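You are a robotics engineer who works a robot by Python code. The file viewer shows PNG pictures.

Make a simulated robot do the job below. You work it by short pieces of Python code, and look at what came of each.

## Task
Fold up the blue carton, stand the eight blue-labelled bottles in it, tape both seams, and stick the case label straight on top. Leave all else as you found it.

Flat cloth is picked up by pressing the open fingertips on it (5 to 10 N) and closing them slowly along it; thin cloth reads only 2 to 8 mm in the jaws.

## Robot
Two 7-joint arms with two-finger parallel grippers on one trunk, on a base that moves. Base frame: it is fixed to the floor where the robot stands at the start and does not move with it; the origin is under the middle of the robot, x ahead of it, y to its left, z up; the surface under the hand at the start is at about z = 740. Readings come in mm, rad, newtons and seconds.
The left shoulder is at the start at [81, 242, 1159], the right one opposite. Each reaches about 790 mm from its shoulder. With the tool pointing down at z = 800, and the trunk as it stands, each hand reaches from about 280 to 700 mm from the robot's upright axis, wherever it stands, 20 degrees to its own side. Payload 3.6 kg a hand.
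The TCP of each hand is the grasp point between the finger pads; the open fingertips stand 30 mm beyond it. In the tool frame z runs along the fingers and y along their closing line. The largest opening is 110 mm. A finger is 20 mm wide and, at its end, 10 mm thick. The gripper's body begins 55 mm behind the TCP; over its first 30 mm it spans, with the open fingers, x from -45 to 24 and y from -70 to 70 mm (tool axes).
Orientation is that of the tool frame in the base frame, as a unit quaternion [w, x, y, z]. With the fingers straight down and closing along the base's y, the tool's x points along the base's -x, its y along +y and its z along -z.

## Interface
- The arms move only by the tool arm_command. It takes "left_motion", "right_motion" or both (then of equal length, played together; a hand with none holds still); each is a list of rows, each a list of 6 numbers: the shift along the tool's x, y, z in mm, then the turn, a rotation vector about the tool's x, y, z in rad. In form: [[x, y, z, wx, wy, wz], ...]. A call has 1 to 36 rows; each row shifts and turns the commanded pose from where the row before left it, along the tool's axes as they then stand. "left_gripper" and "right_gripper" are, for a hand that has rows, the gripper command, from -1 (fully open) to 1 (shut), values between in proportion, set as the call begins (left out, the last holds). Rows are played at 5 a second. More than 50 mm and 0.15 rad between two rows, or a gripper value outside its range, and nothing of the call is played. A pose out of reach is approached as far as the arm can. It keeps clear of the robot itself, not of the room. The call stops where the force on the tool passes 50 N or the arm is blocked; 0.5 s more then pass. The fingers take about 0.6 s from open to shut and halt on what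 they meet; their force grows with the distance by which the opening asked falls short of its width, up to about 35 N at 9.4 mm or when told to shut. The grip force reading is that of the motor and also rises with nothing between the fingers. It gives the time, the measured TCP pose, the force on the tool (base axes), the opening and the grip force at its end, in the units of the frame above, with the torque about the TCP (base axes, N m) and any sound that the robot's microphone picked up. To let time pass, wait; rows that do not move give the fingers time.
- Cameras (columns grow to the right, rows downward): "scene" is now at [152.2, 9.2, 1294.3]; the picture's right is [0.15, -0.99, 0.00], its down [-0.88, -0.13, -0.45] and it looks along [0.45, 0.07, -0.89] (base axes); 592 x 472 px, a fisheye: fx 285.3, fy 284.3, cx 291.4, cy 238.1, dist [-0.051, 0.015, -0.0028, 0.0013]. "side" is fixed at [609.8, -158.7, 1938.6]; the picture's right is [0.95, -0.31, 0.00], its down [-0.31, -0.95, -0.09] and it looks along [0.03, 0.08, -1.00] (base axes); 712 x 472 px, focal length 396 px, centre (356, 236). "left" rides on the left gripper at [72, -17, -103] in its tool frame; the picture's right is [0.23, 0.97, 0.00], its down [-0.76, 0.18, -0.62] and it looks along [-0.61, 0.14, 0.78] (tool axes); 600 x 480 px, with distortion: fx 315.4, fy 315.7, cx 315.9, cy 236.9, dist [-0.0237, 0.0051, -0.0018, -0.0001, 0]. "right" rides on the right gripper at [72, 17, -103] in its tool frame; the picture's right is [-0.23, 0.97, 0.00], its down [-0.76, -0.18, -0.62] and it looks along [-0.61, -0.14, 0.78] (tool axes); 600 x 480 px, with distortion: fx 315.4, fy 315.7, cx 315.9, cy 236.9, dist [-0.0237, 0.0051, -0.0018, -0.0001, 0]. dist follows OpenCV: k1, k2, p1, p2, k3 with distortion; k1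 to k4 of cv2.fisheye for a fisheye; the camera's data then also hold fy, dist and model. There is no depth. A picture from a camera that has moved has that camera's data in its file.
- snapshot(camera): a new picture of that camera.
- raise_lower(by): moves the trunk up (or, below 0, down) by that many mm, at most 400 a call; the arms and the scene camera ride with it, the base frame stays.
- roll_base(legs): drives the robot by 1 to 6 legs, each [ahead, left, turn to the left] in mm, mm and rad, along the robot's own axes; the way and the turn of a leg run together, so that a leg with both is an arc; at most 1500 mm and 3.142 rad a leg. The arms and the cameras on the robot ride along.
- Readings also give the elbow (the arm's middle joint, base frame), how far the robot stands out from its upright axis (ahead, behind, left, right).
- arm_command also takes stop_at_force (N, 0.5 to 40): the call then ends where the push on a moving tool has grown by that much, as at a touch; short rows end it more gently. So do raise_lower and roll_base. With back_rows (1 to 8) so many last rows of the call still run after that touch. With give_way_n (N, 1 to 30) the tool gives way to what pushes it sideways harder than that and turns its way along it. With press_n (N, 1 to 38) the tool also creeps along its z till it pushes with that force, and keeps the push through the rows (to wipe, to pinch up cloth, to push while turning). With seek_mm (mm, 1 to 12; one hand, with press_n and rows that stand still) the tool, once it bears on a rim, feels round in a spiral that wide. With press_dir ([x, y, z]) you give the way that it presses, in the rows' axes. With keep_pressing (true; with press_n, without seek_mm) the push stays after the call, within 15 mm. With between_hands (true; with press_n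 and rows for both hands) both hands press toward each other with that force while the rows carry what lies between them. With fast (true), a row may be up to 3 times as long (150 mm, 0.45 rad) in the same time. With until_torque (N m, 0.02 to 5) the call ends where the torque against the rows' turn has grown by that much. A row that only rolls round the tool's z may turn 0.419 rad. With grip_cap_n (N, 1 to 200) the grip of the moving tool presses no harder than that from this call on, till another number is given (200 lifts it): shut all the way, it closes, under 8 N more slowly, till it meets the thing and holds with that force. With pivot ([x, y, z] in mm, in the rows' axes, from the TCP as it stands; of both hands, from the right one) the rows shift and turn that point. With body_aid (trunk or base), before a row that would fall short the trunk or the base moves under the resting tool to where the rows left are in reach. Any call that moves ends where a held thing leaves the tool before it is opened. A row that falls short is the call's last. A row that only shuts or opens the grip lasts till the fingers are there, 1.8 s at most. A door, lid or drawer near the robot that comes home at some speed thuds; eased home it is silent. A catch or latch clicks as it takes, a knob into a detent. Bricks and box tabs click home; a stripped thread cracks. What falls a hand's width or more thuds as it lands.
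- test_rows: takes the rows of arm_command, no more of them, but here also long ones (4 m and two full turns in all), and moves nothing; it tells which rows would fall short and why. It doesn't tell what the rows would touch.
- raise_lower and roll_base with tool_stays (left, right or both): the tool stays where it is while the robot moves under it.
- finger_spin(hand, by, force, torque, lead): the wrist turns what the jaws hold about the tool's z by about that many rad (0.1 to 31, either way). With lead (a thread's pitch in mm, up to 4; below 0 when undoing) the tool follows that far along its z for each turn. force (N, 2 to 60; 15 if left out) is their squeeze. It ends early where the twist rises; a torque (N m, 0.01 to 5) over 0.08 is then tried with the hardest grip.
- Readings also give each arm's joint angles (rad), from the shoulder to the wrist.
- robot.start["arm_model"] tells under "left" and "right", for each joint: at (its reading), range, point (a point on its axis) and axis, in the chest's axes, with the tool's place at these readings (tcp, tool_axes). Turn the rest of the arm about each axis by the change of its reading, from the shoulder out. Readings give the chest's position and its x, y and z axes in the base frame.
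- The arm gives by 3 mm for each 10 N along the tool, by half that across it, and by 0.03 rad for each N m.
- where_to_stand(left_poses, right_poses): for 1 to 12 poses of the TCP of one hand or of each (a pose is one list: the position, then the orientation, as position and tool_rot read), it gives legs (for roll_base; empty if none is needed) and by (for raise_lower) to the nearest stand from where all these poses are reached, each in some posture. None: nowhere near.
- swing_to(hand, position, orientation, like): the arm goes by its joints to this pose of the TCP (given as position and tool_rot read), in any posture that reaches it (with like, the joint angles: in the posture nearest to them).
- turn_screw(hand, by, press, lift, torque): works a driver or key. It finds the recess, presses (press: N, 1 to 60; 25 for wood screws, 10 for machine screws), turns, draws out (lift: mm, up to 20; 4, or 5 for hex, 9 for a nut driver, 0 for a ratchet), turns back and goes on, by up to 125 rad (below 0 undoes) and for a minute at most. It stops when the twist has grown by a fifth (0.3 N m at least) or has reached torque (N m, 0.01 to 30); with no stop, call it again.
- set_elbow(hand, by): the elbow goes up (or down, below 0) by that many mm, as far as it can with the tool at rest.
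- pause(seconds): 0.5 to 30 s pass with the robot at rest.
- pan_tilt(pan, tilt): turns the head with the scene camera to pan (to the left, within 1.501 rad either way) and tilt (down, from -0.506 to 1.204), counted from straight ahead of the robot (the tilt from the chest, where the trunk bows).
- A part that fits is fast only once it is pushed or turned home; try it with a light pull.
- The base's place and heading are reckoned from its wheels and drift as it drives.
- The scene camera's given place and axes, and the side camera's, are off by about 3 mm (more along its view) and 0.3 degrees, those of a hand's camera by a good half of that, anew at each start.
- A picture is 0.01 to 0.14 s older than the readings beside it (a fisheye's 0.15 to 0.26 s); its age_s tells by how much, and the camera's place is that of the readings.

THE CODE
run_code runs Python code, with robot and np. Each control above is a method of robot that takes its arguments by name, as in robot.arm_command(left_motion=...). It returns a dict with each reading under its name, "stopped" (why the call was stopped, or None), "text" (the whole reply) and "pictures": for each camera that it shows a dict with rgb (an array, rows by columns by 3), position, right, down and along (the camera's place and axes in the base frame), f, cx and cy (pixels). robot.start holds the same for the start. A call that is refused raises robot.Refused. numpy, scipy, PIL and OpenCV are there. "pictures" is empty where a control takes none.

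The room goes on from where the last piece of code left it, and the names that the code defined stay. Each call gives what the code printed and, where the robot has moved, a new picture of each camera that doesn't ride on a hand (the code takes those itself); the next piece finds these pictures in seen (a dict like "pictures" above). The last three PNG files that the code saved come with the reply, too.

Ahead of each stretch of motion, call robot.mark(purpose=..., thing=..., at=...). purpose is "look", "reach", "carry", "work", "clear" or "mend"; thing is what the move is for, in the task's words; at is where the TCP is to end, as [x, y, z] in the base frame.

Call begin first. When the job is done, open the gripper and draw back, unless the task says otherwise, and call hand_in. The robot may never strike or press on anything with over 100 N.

Request:
begin()

```text
The code runs in /workdir/runs/start0.
clock: 0.0
left_position: [402.3, 331.9, 924.4]
left_tool_rot: [0.0, 0.0, 1.0, 0.0]
left_force: [0.2, 0.8, -0.3]
left_torque: [-0.02, -0.03, 0.05]
left_opening: 110.1
left_finger_force: 0.0
left_joint angles: [-0.506, 2.267, 0.248, 2.157, 2.051, -0.99, 1.098]
left_elbow: [234.4, 479.4, 1303.0]
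right_position: [440.4, -74.4, 962.2]
right_tool_rot: [0.001, -0.001, 1.0, 0.0]
right_force: [0.3, -0.6, -0.2]
right_torque: [0.02, 0.02, 0.0]
right_opening: 110.0
right_finger_force: 0.0
right_joint angles: [1.977, 0.431, -1.864, 1.904, -1.892, 1.576, -2.185]
right_elbow: [369.6, -349.9, 1219.7]
trunk travel left (down, up): [-275.0, 488.0]
robot x, y, heading: [1.8, -2.9, -0.002]
stands out: [499.0, 270.0, 555.0, 411.0]
chest position: [62.7, 0.9, 1162.4]
chest axes: [[0.9852, 0.0, -0.1713], [0.0, 1.0, -0.0001], [0.1713, 0.0001, 0.9852]]
head pan, tilt: [0.145, 1.103]
at 0 s; pictures: scene, side
```

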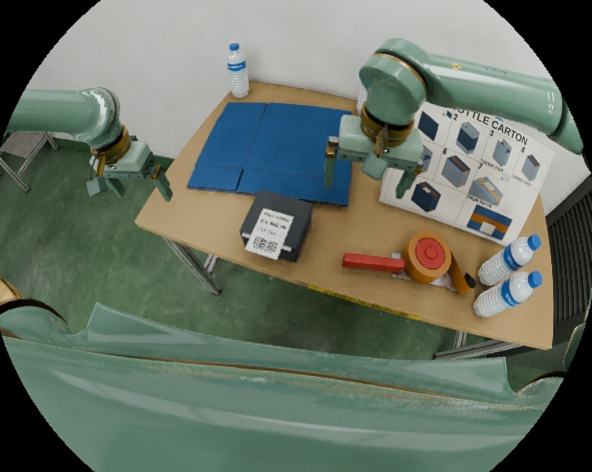

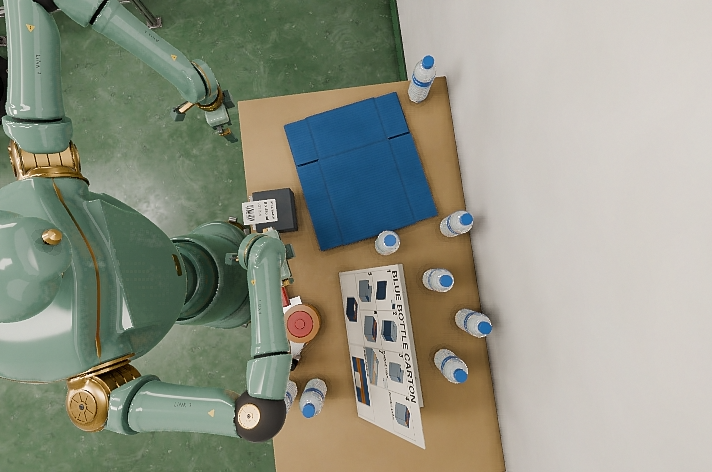

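```python
import numpy as np, cv2, json
from PIL import Image
print(robot.start.keys())
for k,v in robot.start.items():
    if k not in ('pictures','text'): print(k, v)
P=robot.start['pictures']
for k,v in P.items():
    print(k,{a:(b if a!='rgb' else b.shape) for a,b in v.items()})
def up(img,box,s,name):
    x0,y0,x1,y1=box
    im=Image.fromarray(img[y0:y1,x0:x1]).resize((int((x1-x0)*s),int((y1-y0)*s)),Image.LANCZOS)
    im.save(name)
up(P['scene']['rgb'],(360,80,580,330),5,'a.png')
r=robot.snapshot(camera='right'); l=robot.snapshot(camera='left')
print(r['text'])
Image.fromarray(r['pictures']['right']['rgb']).resize((1200,960),Image.LANCZOS).save('b.png')
Image.fromarray(l['pictures']['left']['rgb']).resize((1200,960),Image.LANCZOS).save('c.png')
```

```text
dict_keys(['stopped', 'text', 'clock', 'left_position', 'left_tool_rot', 'left_force', 'left_torque', 'left_opening', 'left_finger_force', 'left_joint angles', 'left_elbow', 'right_position', 'right_tool_rot', 'right_force', 'right_torque', 'right_opening', 'right_finger_force', 'right_joint angles', 'right_elbow', 'trunk travel left (down, up)', 'robot x, y, heading', 'stands out', 'chest position', 'chest axes', 'head pan, tilt', 'pictures', 'arm_model'])
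stopped None
clock 0.0
left_position [402.3, 331.9, 924.4]
left_tool_rot [0.0, 0.0, 1.0, 0.0]
left_force [0.2, 0.8, -0.3]
left_torque [-0.02, -0.03, 0.05]
left_opening 110.1
left_finger_force 0.0
left_joint angles [-0.506, 2.267, 0.248, 2.157, 2.051, -0.99, 1.098]
left_elbow [234.4, 479.4, 1303.0]
right_position [440.4, -74.4, 962.2]
right_tool_rot [0.001, -0.001, 1.0, 0.0]
right_force [0.3, -0.6, -0.2]
right_torque [0.02, 0.02, 0.0]
right_opening 110.0
right_finger_force 0.0
right_joint angles [1.977, 0.431, -1.864, 1.904, -1.892, 1.576, -2.185]
right_elbow [369.6, -349.9, 1219.7]
trunk travel left (down, up) [-275.0, 488.0]
robot x, y, heading [1.8, -2.9, -0.002]
stands out [499.0, 270.0, 555.0, 411.0]
chest position [62.7, 0.9, 1162.4]
chest axes [[0.9852, 0.0, -0.1713], [0.0, 1.0, -0.0001], [0.1713, 0.0001, 0.9852]]
head pan, tilt [0.145, 1.103]
arm_model {'left': {'at': [-0.50684, 2.26771, 0.24819, 2.1567, 2.05006, -0.99047, 1.09729], 'range': [[-1.15192, 2.96706], [-0.40143, 2.56563], [-2.56563, 2.56563], [0.03491, 2.51327], [-2.86234, 2.86234], [-2.86234, 2.86234], [-3.00197, 3.00197]], 'point': [[19.3, 173.6, 0.2], [19.3, 241.6, 0.2], [48.5, 313.4, 52.8], [143.8, 476.2, 166.4], [222.8, 441.1, 123.1], [342.3, 332.4, 12.5], [351.8, 332.4, -41.7]], 'axis': [[0.0, -1.0, -0.0001], [0.8745, 0.0001, -0.485], [-0.3113, -0.7668, -0.5614], [-0.1458, 0.6222, -0.7691], [-0.6104, 0.5553, 0.5649], [-0.8453, -0.3947, 0.36], [-0.172, -0.0003, 0.9851]], 'slides': [False, False, False, False, False, False, False], 'tcp': [375.0, 332.5, -174.7], 'tool_axes': [[-0.9851, 0.0004, -0.172], [0.0003, 1.0, 0.0004], [0.172, 0.0003, -0.9851]]}, 'right': {'at': [1.97816, 0.43127, -1.86454, 1.90398, -1.89229, 1.57533, -2.18445], 'range': [[-1.15192, 2.96706], [-0.40143, 2.56563], [-2.56563, 2.56563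], [0.03491, 2.51327], [-2.86234, 2.86234], [-2.86234, 2.86234], [-3.00197, 3.00197]], 'point': [[19.3, -173.8, 0.2], [19.3, -241.8, 0.2], [97.4, -281.0, 33.9], [293.6, -346.9, 109.5], [338.0, -261.8, 98.2], [373.8, -74.1, 55.3], [383.2, -74.1, 1.2]], 'axis': [[0.0, -1.0, -0.0001], [0.3967, 0.0001, -0.9179], [0.8339, -0.4181, 0.3604], [-0.2687, 0.2628, 0.9267], [0.1828, 0.9585, -0.2189], [-0.6121, 0.4984, -0.614], [0.1711, -0.0001, -0.9853]], 'slides': [False, False, False, False, False, False, False], 'tcp': [406.3, -74.1, -131.9], 'tool_axes': [[-0.9853, -0.0004, -0.1711], [-0.0003, 1.0, -0.0002], [0.1711, -0.0001, -0.9853]]}}
scene {'position': array([ 152.2,    9.2, 1294.3]), 'right': array([ 0.1451, -0.9894,  0.    ]), 'down': array([-0.8836, -0.1296, -0.45  ]), 'along': array([ 0.4452,  0.0653, -0.8931]), 'f': 285.3, 'cx': 291.4, 'cy': 238.1, 'fy': 284.3, 'dist': array([-0.051 ,  0.015 , -0.0028,  0.0013]), 'model': 'fisheye', 'age_s': 0.179, 'rgb': (472, 592, 3)}
right {'position': array([ 368. ,  -56.3, 1064.7]), 'right': array([ 2.268e-01,  9.739e-01, -5.000e-04]), 'down': array([ 0.7621, -0.177 ,  0.6229]), 'along': array([ 0.6065, -0.1416, -0.7823]), 'f': 315.4, 'cx': 315.9, 'cy': 236.9, 'fy': 315.7, 'dist': array([-0.0237,  0.0051, -0.0018, -0.0001,  0.    ]), 'model': 'radial', 'age_s': 0.029, 'rgb': (480, 600, 3)}
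left {'position': array([ 328.4,  316.6, 1029.3]), 'right': array([-0.2271,  0.9738, -0.0017]), 'down': array([0.761 , 0.1786, 0.6236]), 'along': array([ 0.6077,  0.1403, -0.7817]), 'f': 315.4, 'cx': 315.9, 'cy': 236.9, 'fy': 315.7, 'dist': array([-0.0237,  0.0051, -0.0018, -0.0001,  0.    ]), 'model': 'radial', 'age_s': 0.041, 'rgb': (480, 600, 3)}
side {'position': array([ 609.8, -158.7, 1938.6]), 'right': array([ 0.9512, -0.3085,  0.    ]), 'down': array([-0.3073, -0.9476, -0.0873]), 'along': array([ 0.0269,  0.083 , -0.9962]), 'f': 395.6, 'cx': 356.0, 'cy': 236.0, 'age_s': 0.028, 'rgb': (472, 712, 3)}
taken
at 0 s; pictures: a.png, b.png, c.png
```

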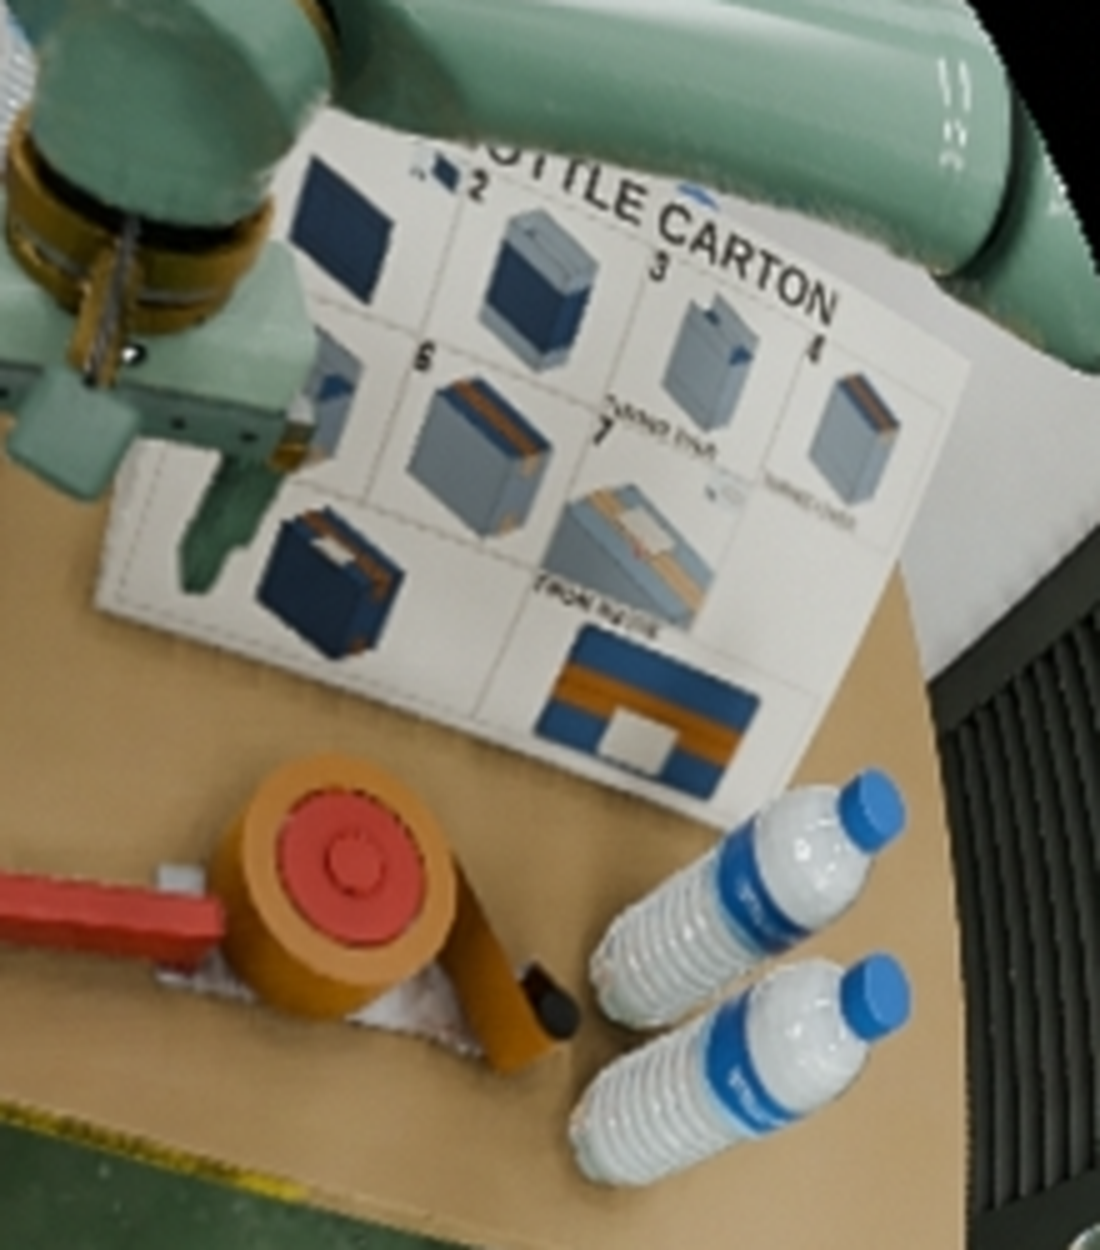

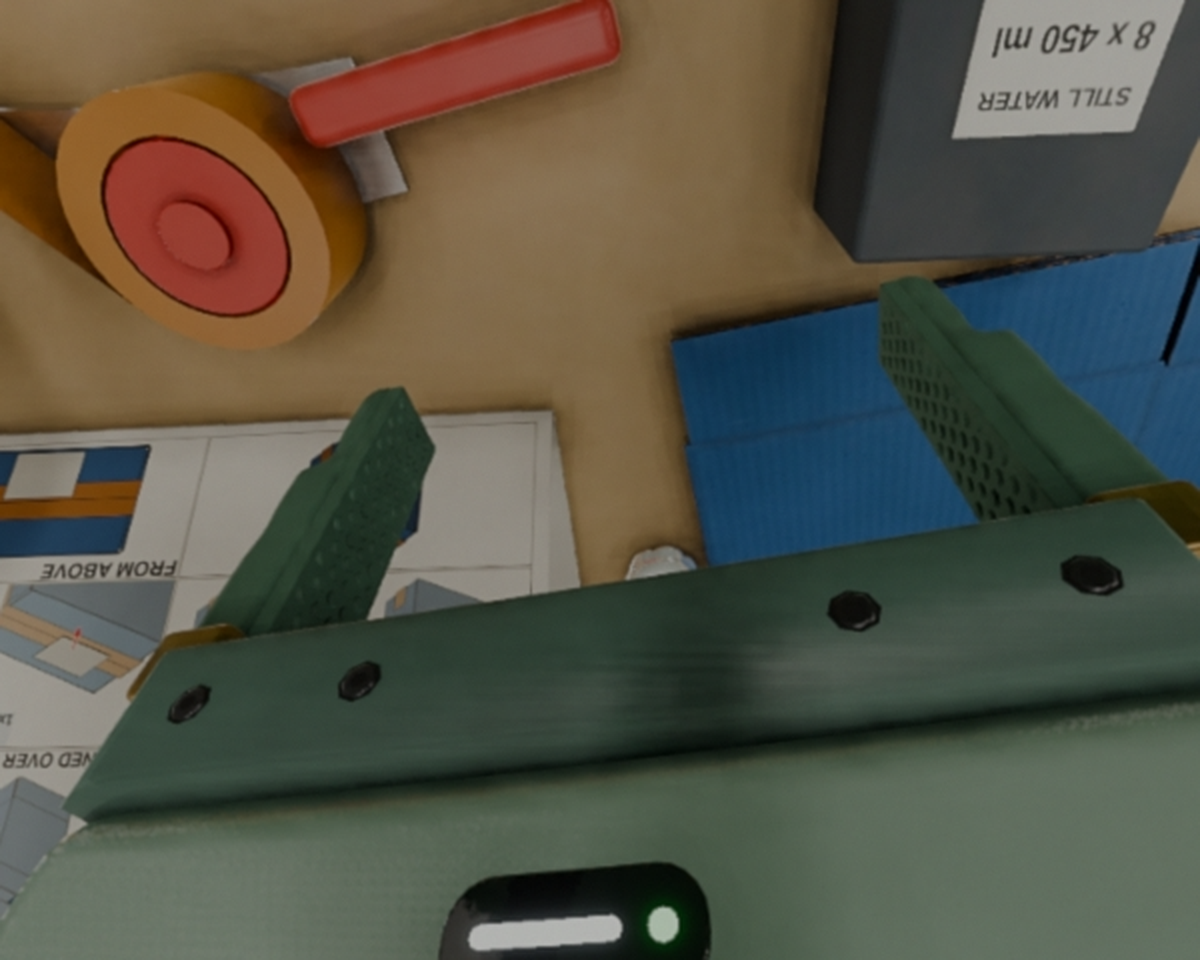

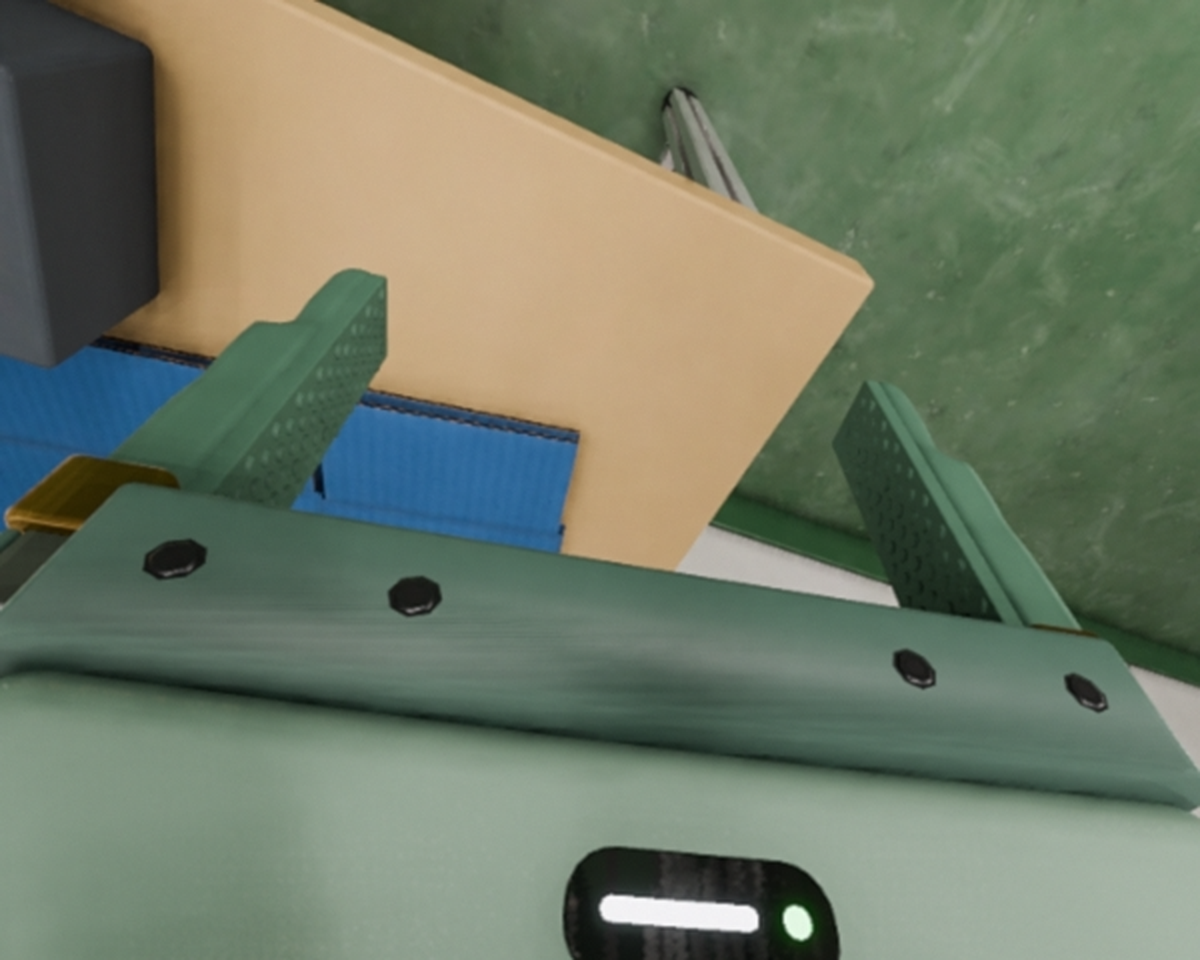

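```python
from scipy.spatial.transform import Rotation as Rot
from scipy.optimize import least_squares
def ray(c,u,v):
    fx=c['f']; fy=c.get('fy',fx)
    K=np.array([[fx,0,c['cx']],[0,fy,c['cy']],[0,0,1.]])
    p=np.array([[[u,v]]],float)
    m=c.get('model')
    if m=='fisheye':
        xd=(u-c['cx'])/fx; yd=(v-c['cy'])/fy; td=np.hypot(xd,yd); t=td; k=c['dist']
        for _ in range(30):
            t=td/(1+k[0]*t**2+k[1]*t**4+k[2]*t**6+k[3]*t**8)
        s=np.sin(t)/max(td,1e-9)
        d=np.array([xd*s,yd*s,np.cos(t)])
    elif m=='radial':
        q=cv2.undistortPoints(p,K,np.array(c['dist']))[0,0]; d=np.array([q[0],q[1],1])
    else:
        d=np.array([(u-c['cx'])/fx,(v-c['cy'])/fy,1])
    w=d[0]*c['right']+d[1]*c['down']+d[2]*c['along']
    return np.array(c['position'],float),w/np.linalg.norm(w)
def onz(c,u,v,z):
    o,d=ray(c,u,v); return o+d*(z-o[2])/d[2]
def onplane(c,u,v,p0,n):
    o,d=ray(c,u,v); return o+d*np.dot(np.array(p0)-o,n)/np.dot(d,n)
def proj(c,X):
    X=np.atleast_2d(np.array(X,float))-c['position']
    x=X@c['right'];y=X@c['down'];z=X@c['along']
    fx=c['f']; fy=c.get('fy',fx); m=c.get('model')
    if m=='fisheye':
        r=np.hypot(x,y); t=np.arctan2(r,z); k=c['dist']
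        td=t*(1+k[0]*t**2+k[1]*t**4+k[2]*t**6+k[3]*t**8)
        a=x/np.maximum(r,1e-9)*td; b=y/np.maximum(r,1e-9)*td
    elif m=='radial':
        a=x/z;b=y/z;r2=a*a+b*b;k1,k2,p1,p2,k3=c['dist']
        g=1+k1*r2+k2*r2**2+k3*r2**3
        a,b=a*g+2*p1*a*b+p2*(r2+2*a*a), b*g+p1*(r2+2*b*b)+2*p2*a*b
    else: a=x/z;b=y/z
    return np.stack([a*fx+c['cx'],b*fy+c['cy']],1)
def tri(obs):
    A=np.zeros((3,3));b=np.zeros(3)
    rs=[ray(*o) for o in obs]
    for o,d in rs:
        M=np.eye(3)-np.outer(d,d);A+=M;b+=M@o
    X=np.linalg.solve(A,b)
    return X,[round(float(np.linalg.norm(np.cross(X-o,d))),1) for o,d in rs]
from PIL import ImageDraw
def crop(c,box,s,name,pts=None,grid=10,gamma=1.0):
    x0,y0,x1,y1=box
    a=c['rgb'][y0:y1,x0:x1]
    if gamma!=1: a=(255*(a/255.)**gamma).astype(np.uint8)
    im=Image.fromarray(a).resize((int((x1-x0)*s),int((y1-y0)*s)),Image.BICUBIC)
    d=ImageDraw.Draw(im)
    if grid:
        for x in range((x0//grid+1)*grid,x1,grid):
            X=(x-x0+.5)*s; d.line([X,0,X,8],fill=(255,255,0)); 
            if x%(2*grid)==0: d.text((X-8,10),str(x),fill=(255,255,0))
        for y in range((y0//grid+1)*grid,y1,grid):
            Y=(y-y0+.5)*s; d.line([0,Y,8,Y],fill=(255,255,0)); 
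            if y%(2*grid)==0: d.text((10,Y-5),str(y),fill=(255,255,0))
    if pts is not None:
        for u,v in proj(c,pts):
            X=(u-x0+.5)*s;Y=(v-y0+.5)*s
            d.ellipse([X-3,Y-3,X+3,Y+3],outline=(255,0,255))
    im.save(name)
def ortho(c,z,xr,yr,name,s=2,gamma=1.0,ret=False):
    # top view, up = +x, left = +y
    xs=np.arange(xr[1],xr[0],-1/s); ys=np.arange(yr[1],yr[0],-1/s)
    Y,X=np.meshgrid(ys,xs)
    uv=proj(c,np.stack([X.ravel(),Y.ravel(),np.full(X.size,z)],1)).astype(np.float32)
    a=cv2.remap(c['rgb'],uv[:,0].reshape(X.shape),uv[:,1].reshape(X.shape),cv2.INTER_CUBIC)
    if gamma!=1: a=(255*(a/255.)**gamma).astype(np.uint8)
    im=Image.fromarray(a); d=ImageDraw.Draw(im)
    st=50 if s<3 else 20
    for x in range(int(np.ceil(xr[0]/st))*st,int(xr[1]),st):
        d.text((2,(xr[1]-x)*s-5),str(x),fill=(255,255,0))
        for y in range(int(np.ceil(yr[0]/st))*st,int(yr[1]),st):
            u=(yr[1]-y)*s;v=(xr[1]-x)*s
            d.line([u-3,v,u+3,v],fill=(255,255,0));d.line([u,v-3,u,v+3],fill=(255,255,0))
    for y in range(int(np.ceil(yr[0]/st))*st,int(yr[1]),st): d.text(((yr[1]-y)*s-8,2),str(y),fill=(255,255,0))
    im.save(name)
S0=P['side'];C0=P['scene'];R0=r['pictures']['right'];L0=l['pictures']['left']
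im=Image.fromarray(S0['rgb'][255:455,330:435]).rotate(90,expand=True); im.resize((im.width*7,im.height*7),Image.LANCZOS).save('a.png')
ortho(S0,745,(200,1000),(-900,400),'b.png',s=1.2)
ortho(C0,745,(200,1000),(-900,400),'c.png',s=1.2)
```

```text
at 0 s; pictures: a.png, b.png, c.png
```

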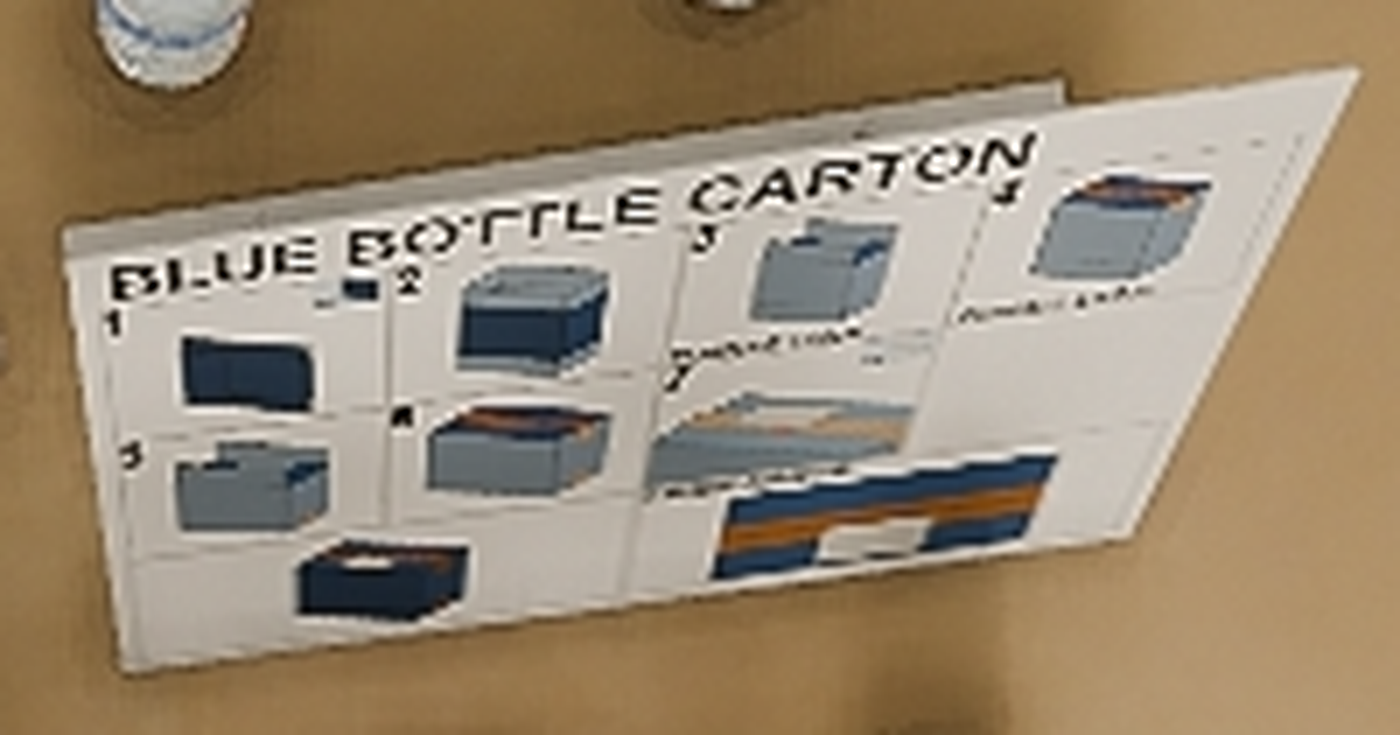

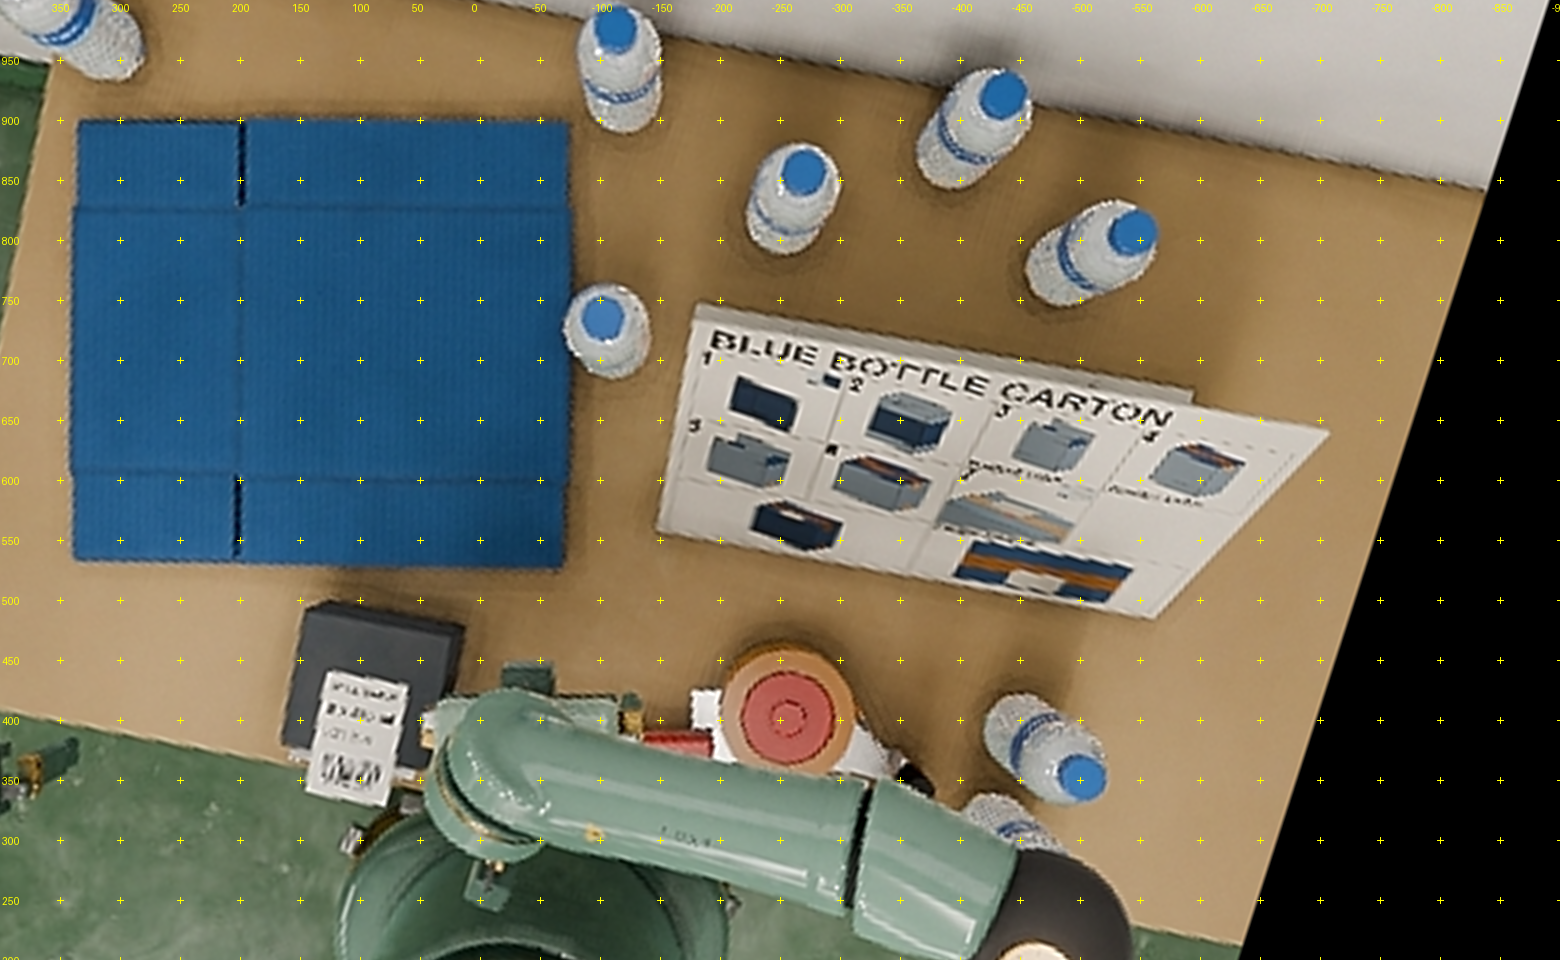

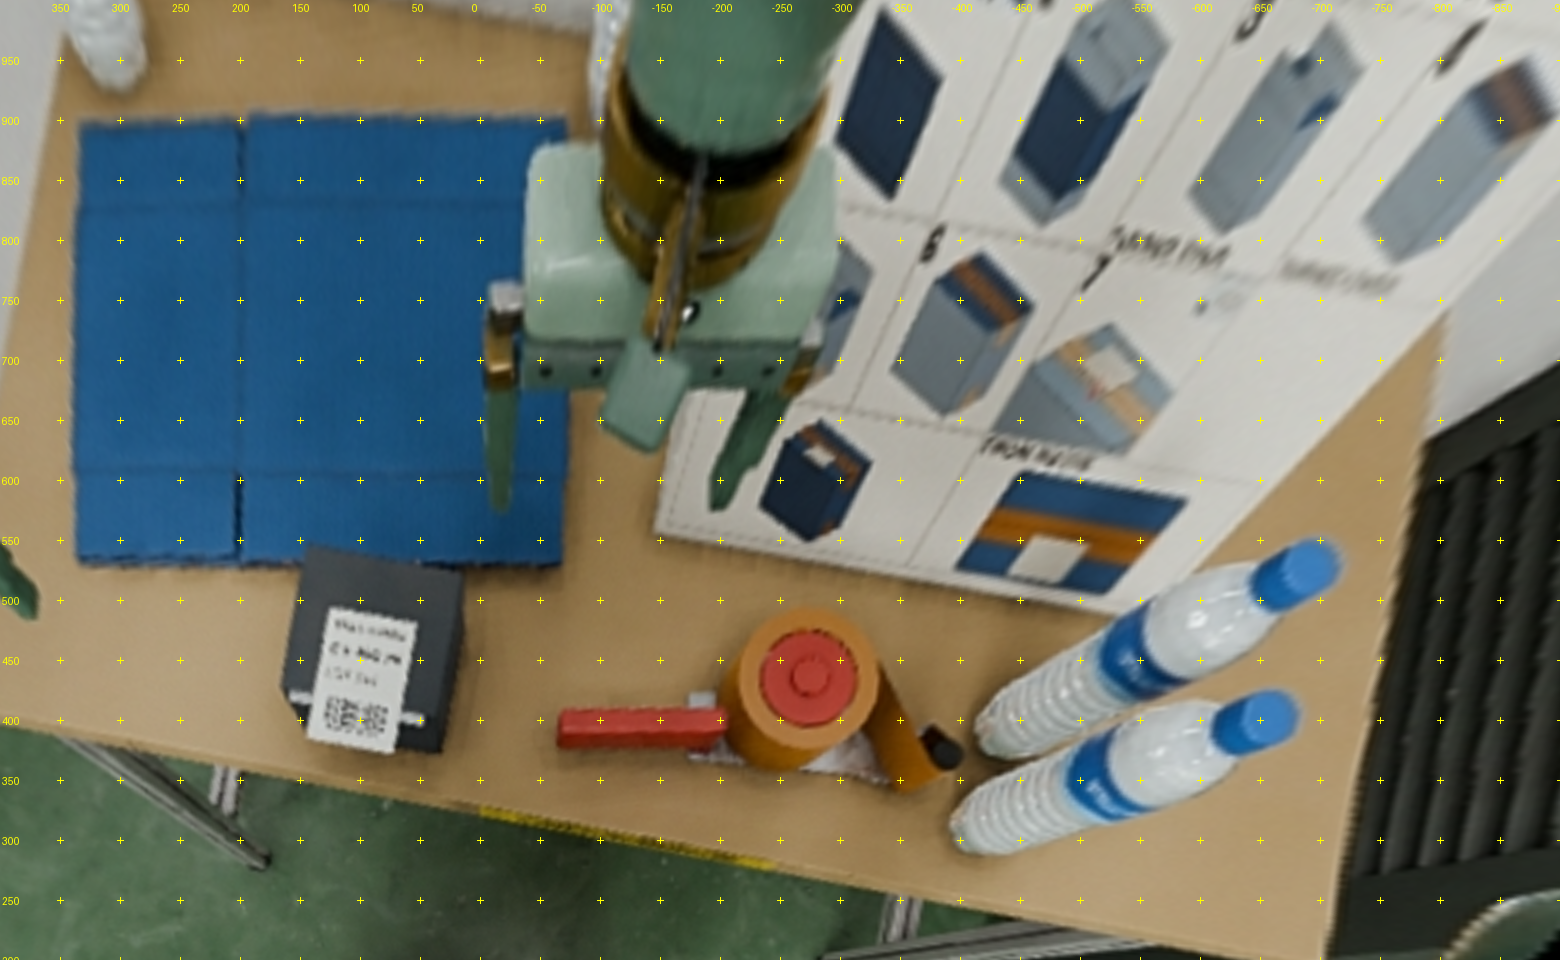

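```python
crop(C0,(330,215,500,310),8,'a.png')
crop(C0,(170,160,360,280),7,'b.png')
a=Image.fromarray(L0['rgb'][150:290,20:310]).resize((290*5,140*5),Image.BICUBIC)
b=Image.fromarray(R0['rgb'][100:240,310:600]).resize((290*5,140*5),Image.BICUBIC)
im=Image.new('RGB',(1450,1400)); im.paste(a,(0,0)); im.paste(b,(0,700))
im=Image.fromarray((255*(np.array(im)/255.)**0.7).astype(np.uint8)); im.save('c.png')
```

```text
at 0 s; pictures: a.png, b.png, c.png
```

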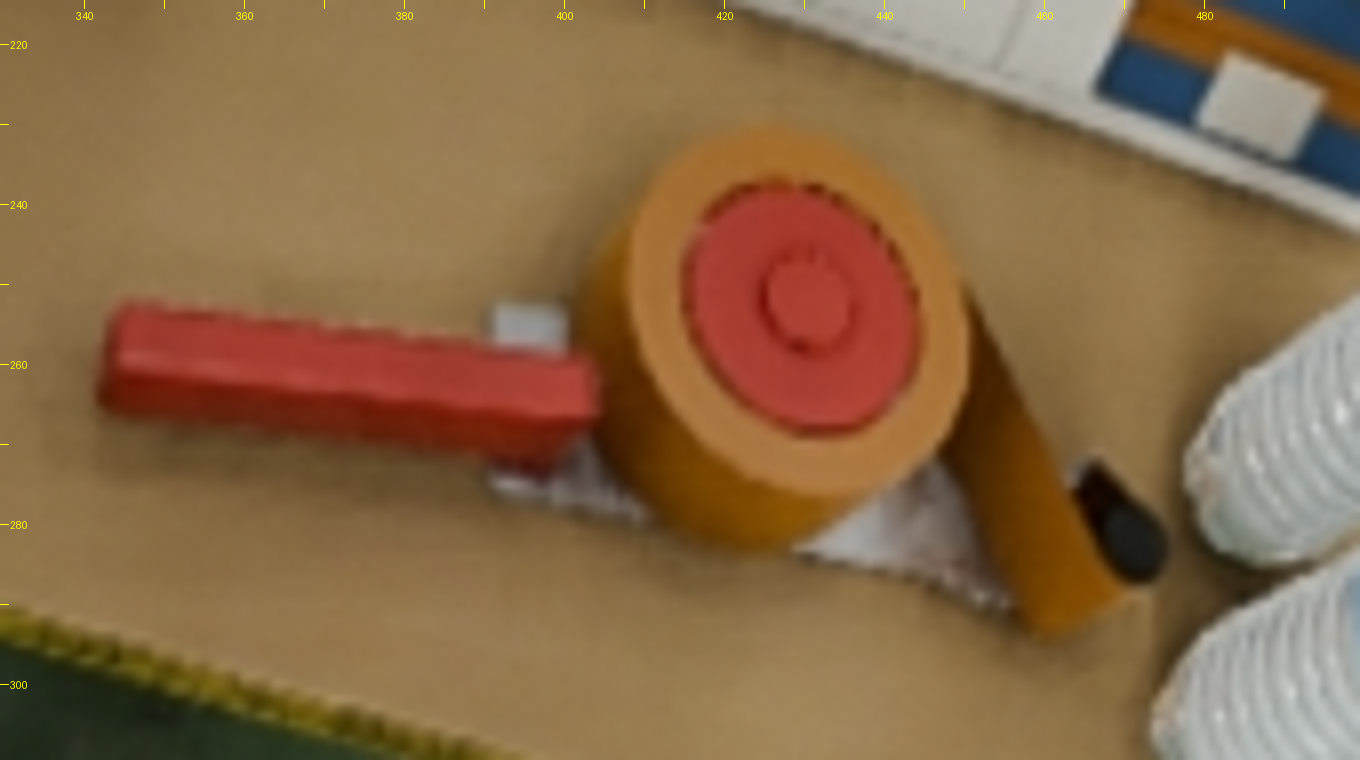

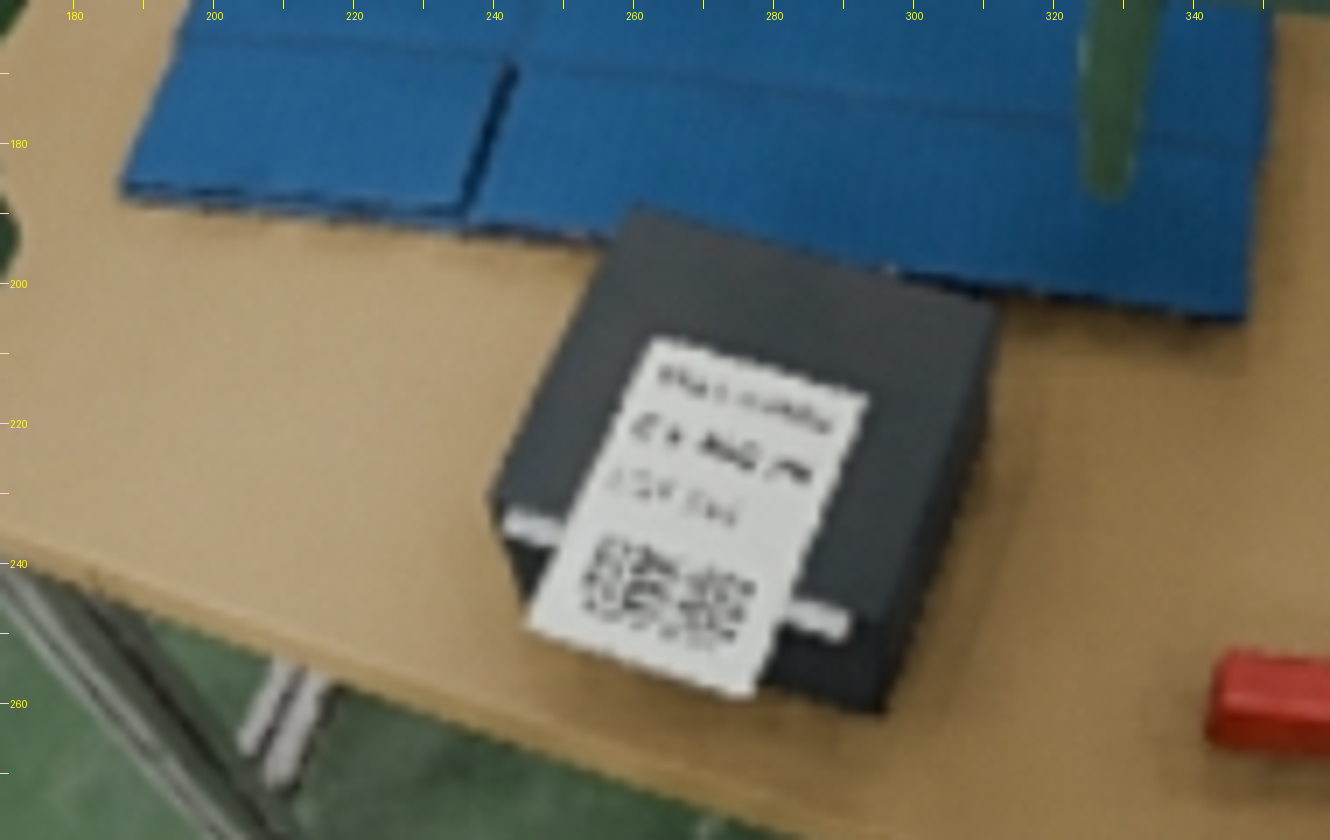

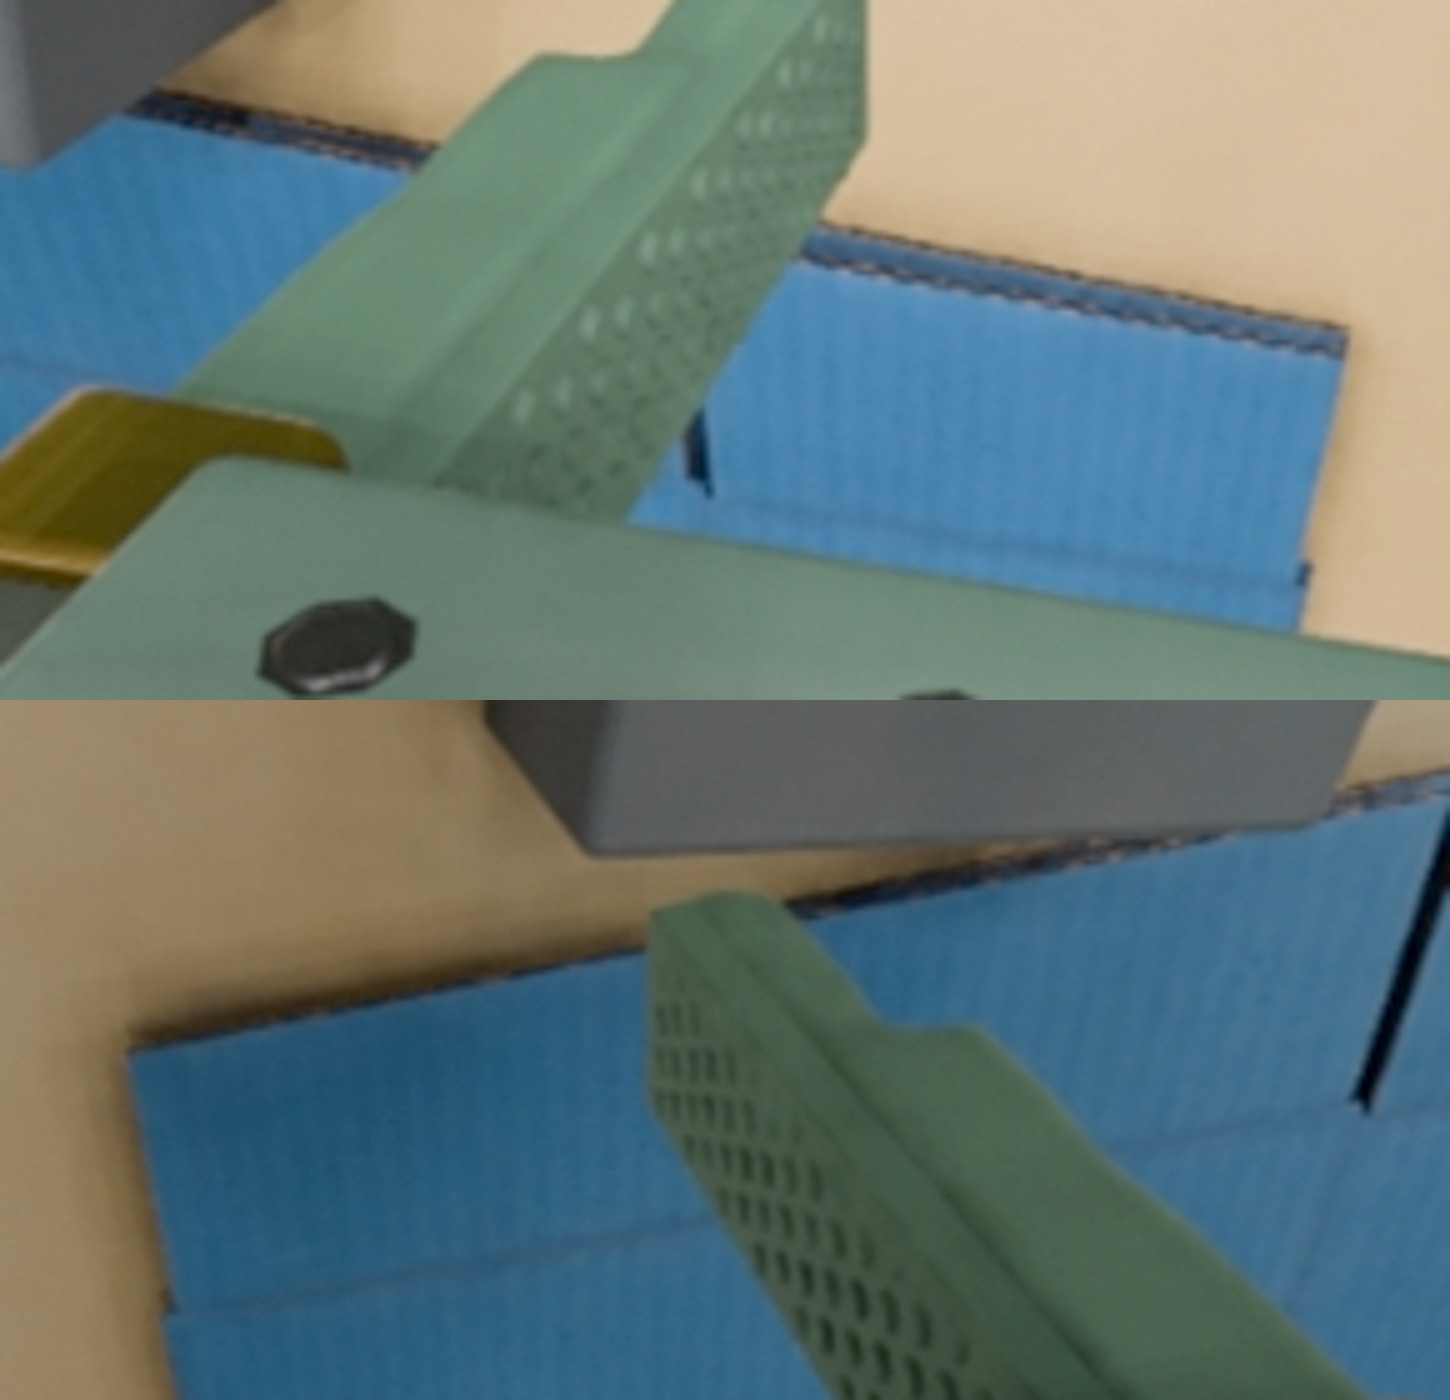

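```python
crop(S0,(270,40,510,290),5,'a.png')
crop(S0,(230,170,340,440),5,'b.png')
crop(S0,(370,200,510,400),6,'c.png')
h=0.4
print('near right corner',tri([(R0,336-h,170.4-h),(C0,347.9-h,205-h)]))
print('slot root',tri([(R0,582.6-h,181.6-h),(L0,161-h,248.4-h),(C0,242.9-h,168.9-h)]), tri([(R0,582.6-h,181.6-h),(L0,161-h,248.4-h)]))
print('near left top',tri([(L0,288.6-h,221.6-h),(C0,186.8-h,186-h)]))
print('table corner',tri([(L0,436.5,142.5),(C0,136,221),(S0,238,101)]))
print('card corner',tri([(R0,276,205.5),(C0,379,201),(S0,339.5,272)]))
print('printer top far right',tri([(R0,427.5,130.5),(C0,312,204)]))
print('printer top far left',tri([(R0,576,124.5),(C0,260,189),(L0,25.5,183)]))
print('label far right',tri([(R0,476,69),(C0,293.3,216)]))
print('label far left',tri([(R0,567.5,65.5),(C0,262.3,207.5)]))
```

```text
near right corner (array([526.62316511, -69.02277146, 751.32954092]), [2.4, 2.4])
slot root (array([598.12203965, 196.41672555, 755.23143205]), [1.6, 0.9, 2.3]) (array([598.97936568, 195.14289079, 754.65013724]), [0.0, 0.0])
near left top (array([529.64987016, 332.23951377, 753.47234173]), [0.8, 0.8])
table corner (array([420.7912205 , 459.16353528, 732.06842204]), [2.8, 4.0, 3.9])
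card corner (array([ 560.64383461, -148.46160915,  740.51016475]), [2.7, 1.5, 1.4])
printer top far right (array([482.3121251 ,  14.1618313 , 801.39554842]), [0.5, 0.5])
printer top far left (array([494.68841689, 124.92097697, 817.24023842]), [1.5, 0.8, 1.3])
label far right (array([439.94247789,  46.88901985, 812.84291816]), [1.4, 1.4])
label far left (array([452.37312684, 112.34655269, 811.22612778]), [0.9, 0.9])
at 0 s; pictures: a.png, b.png, c.png
```

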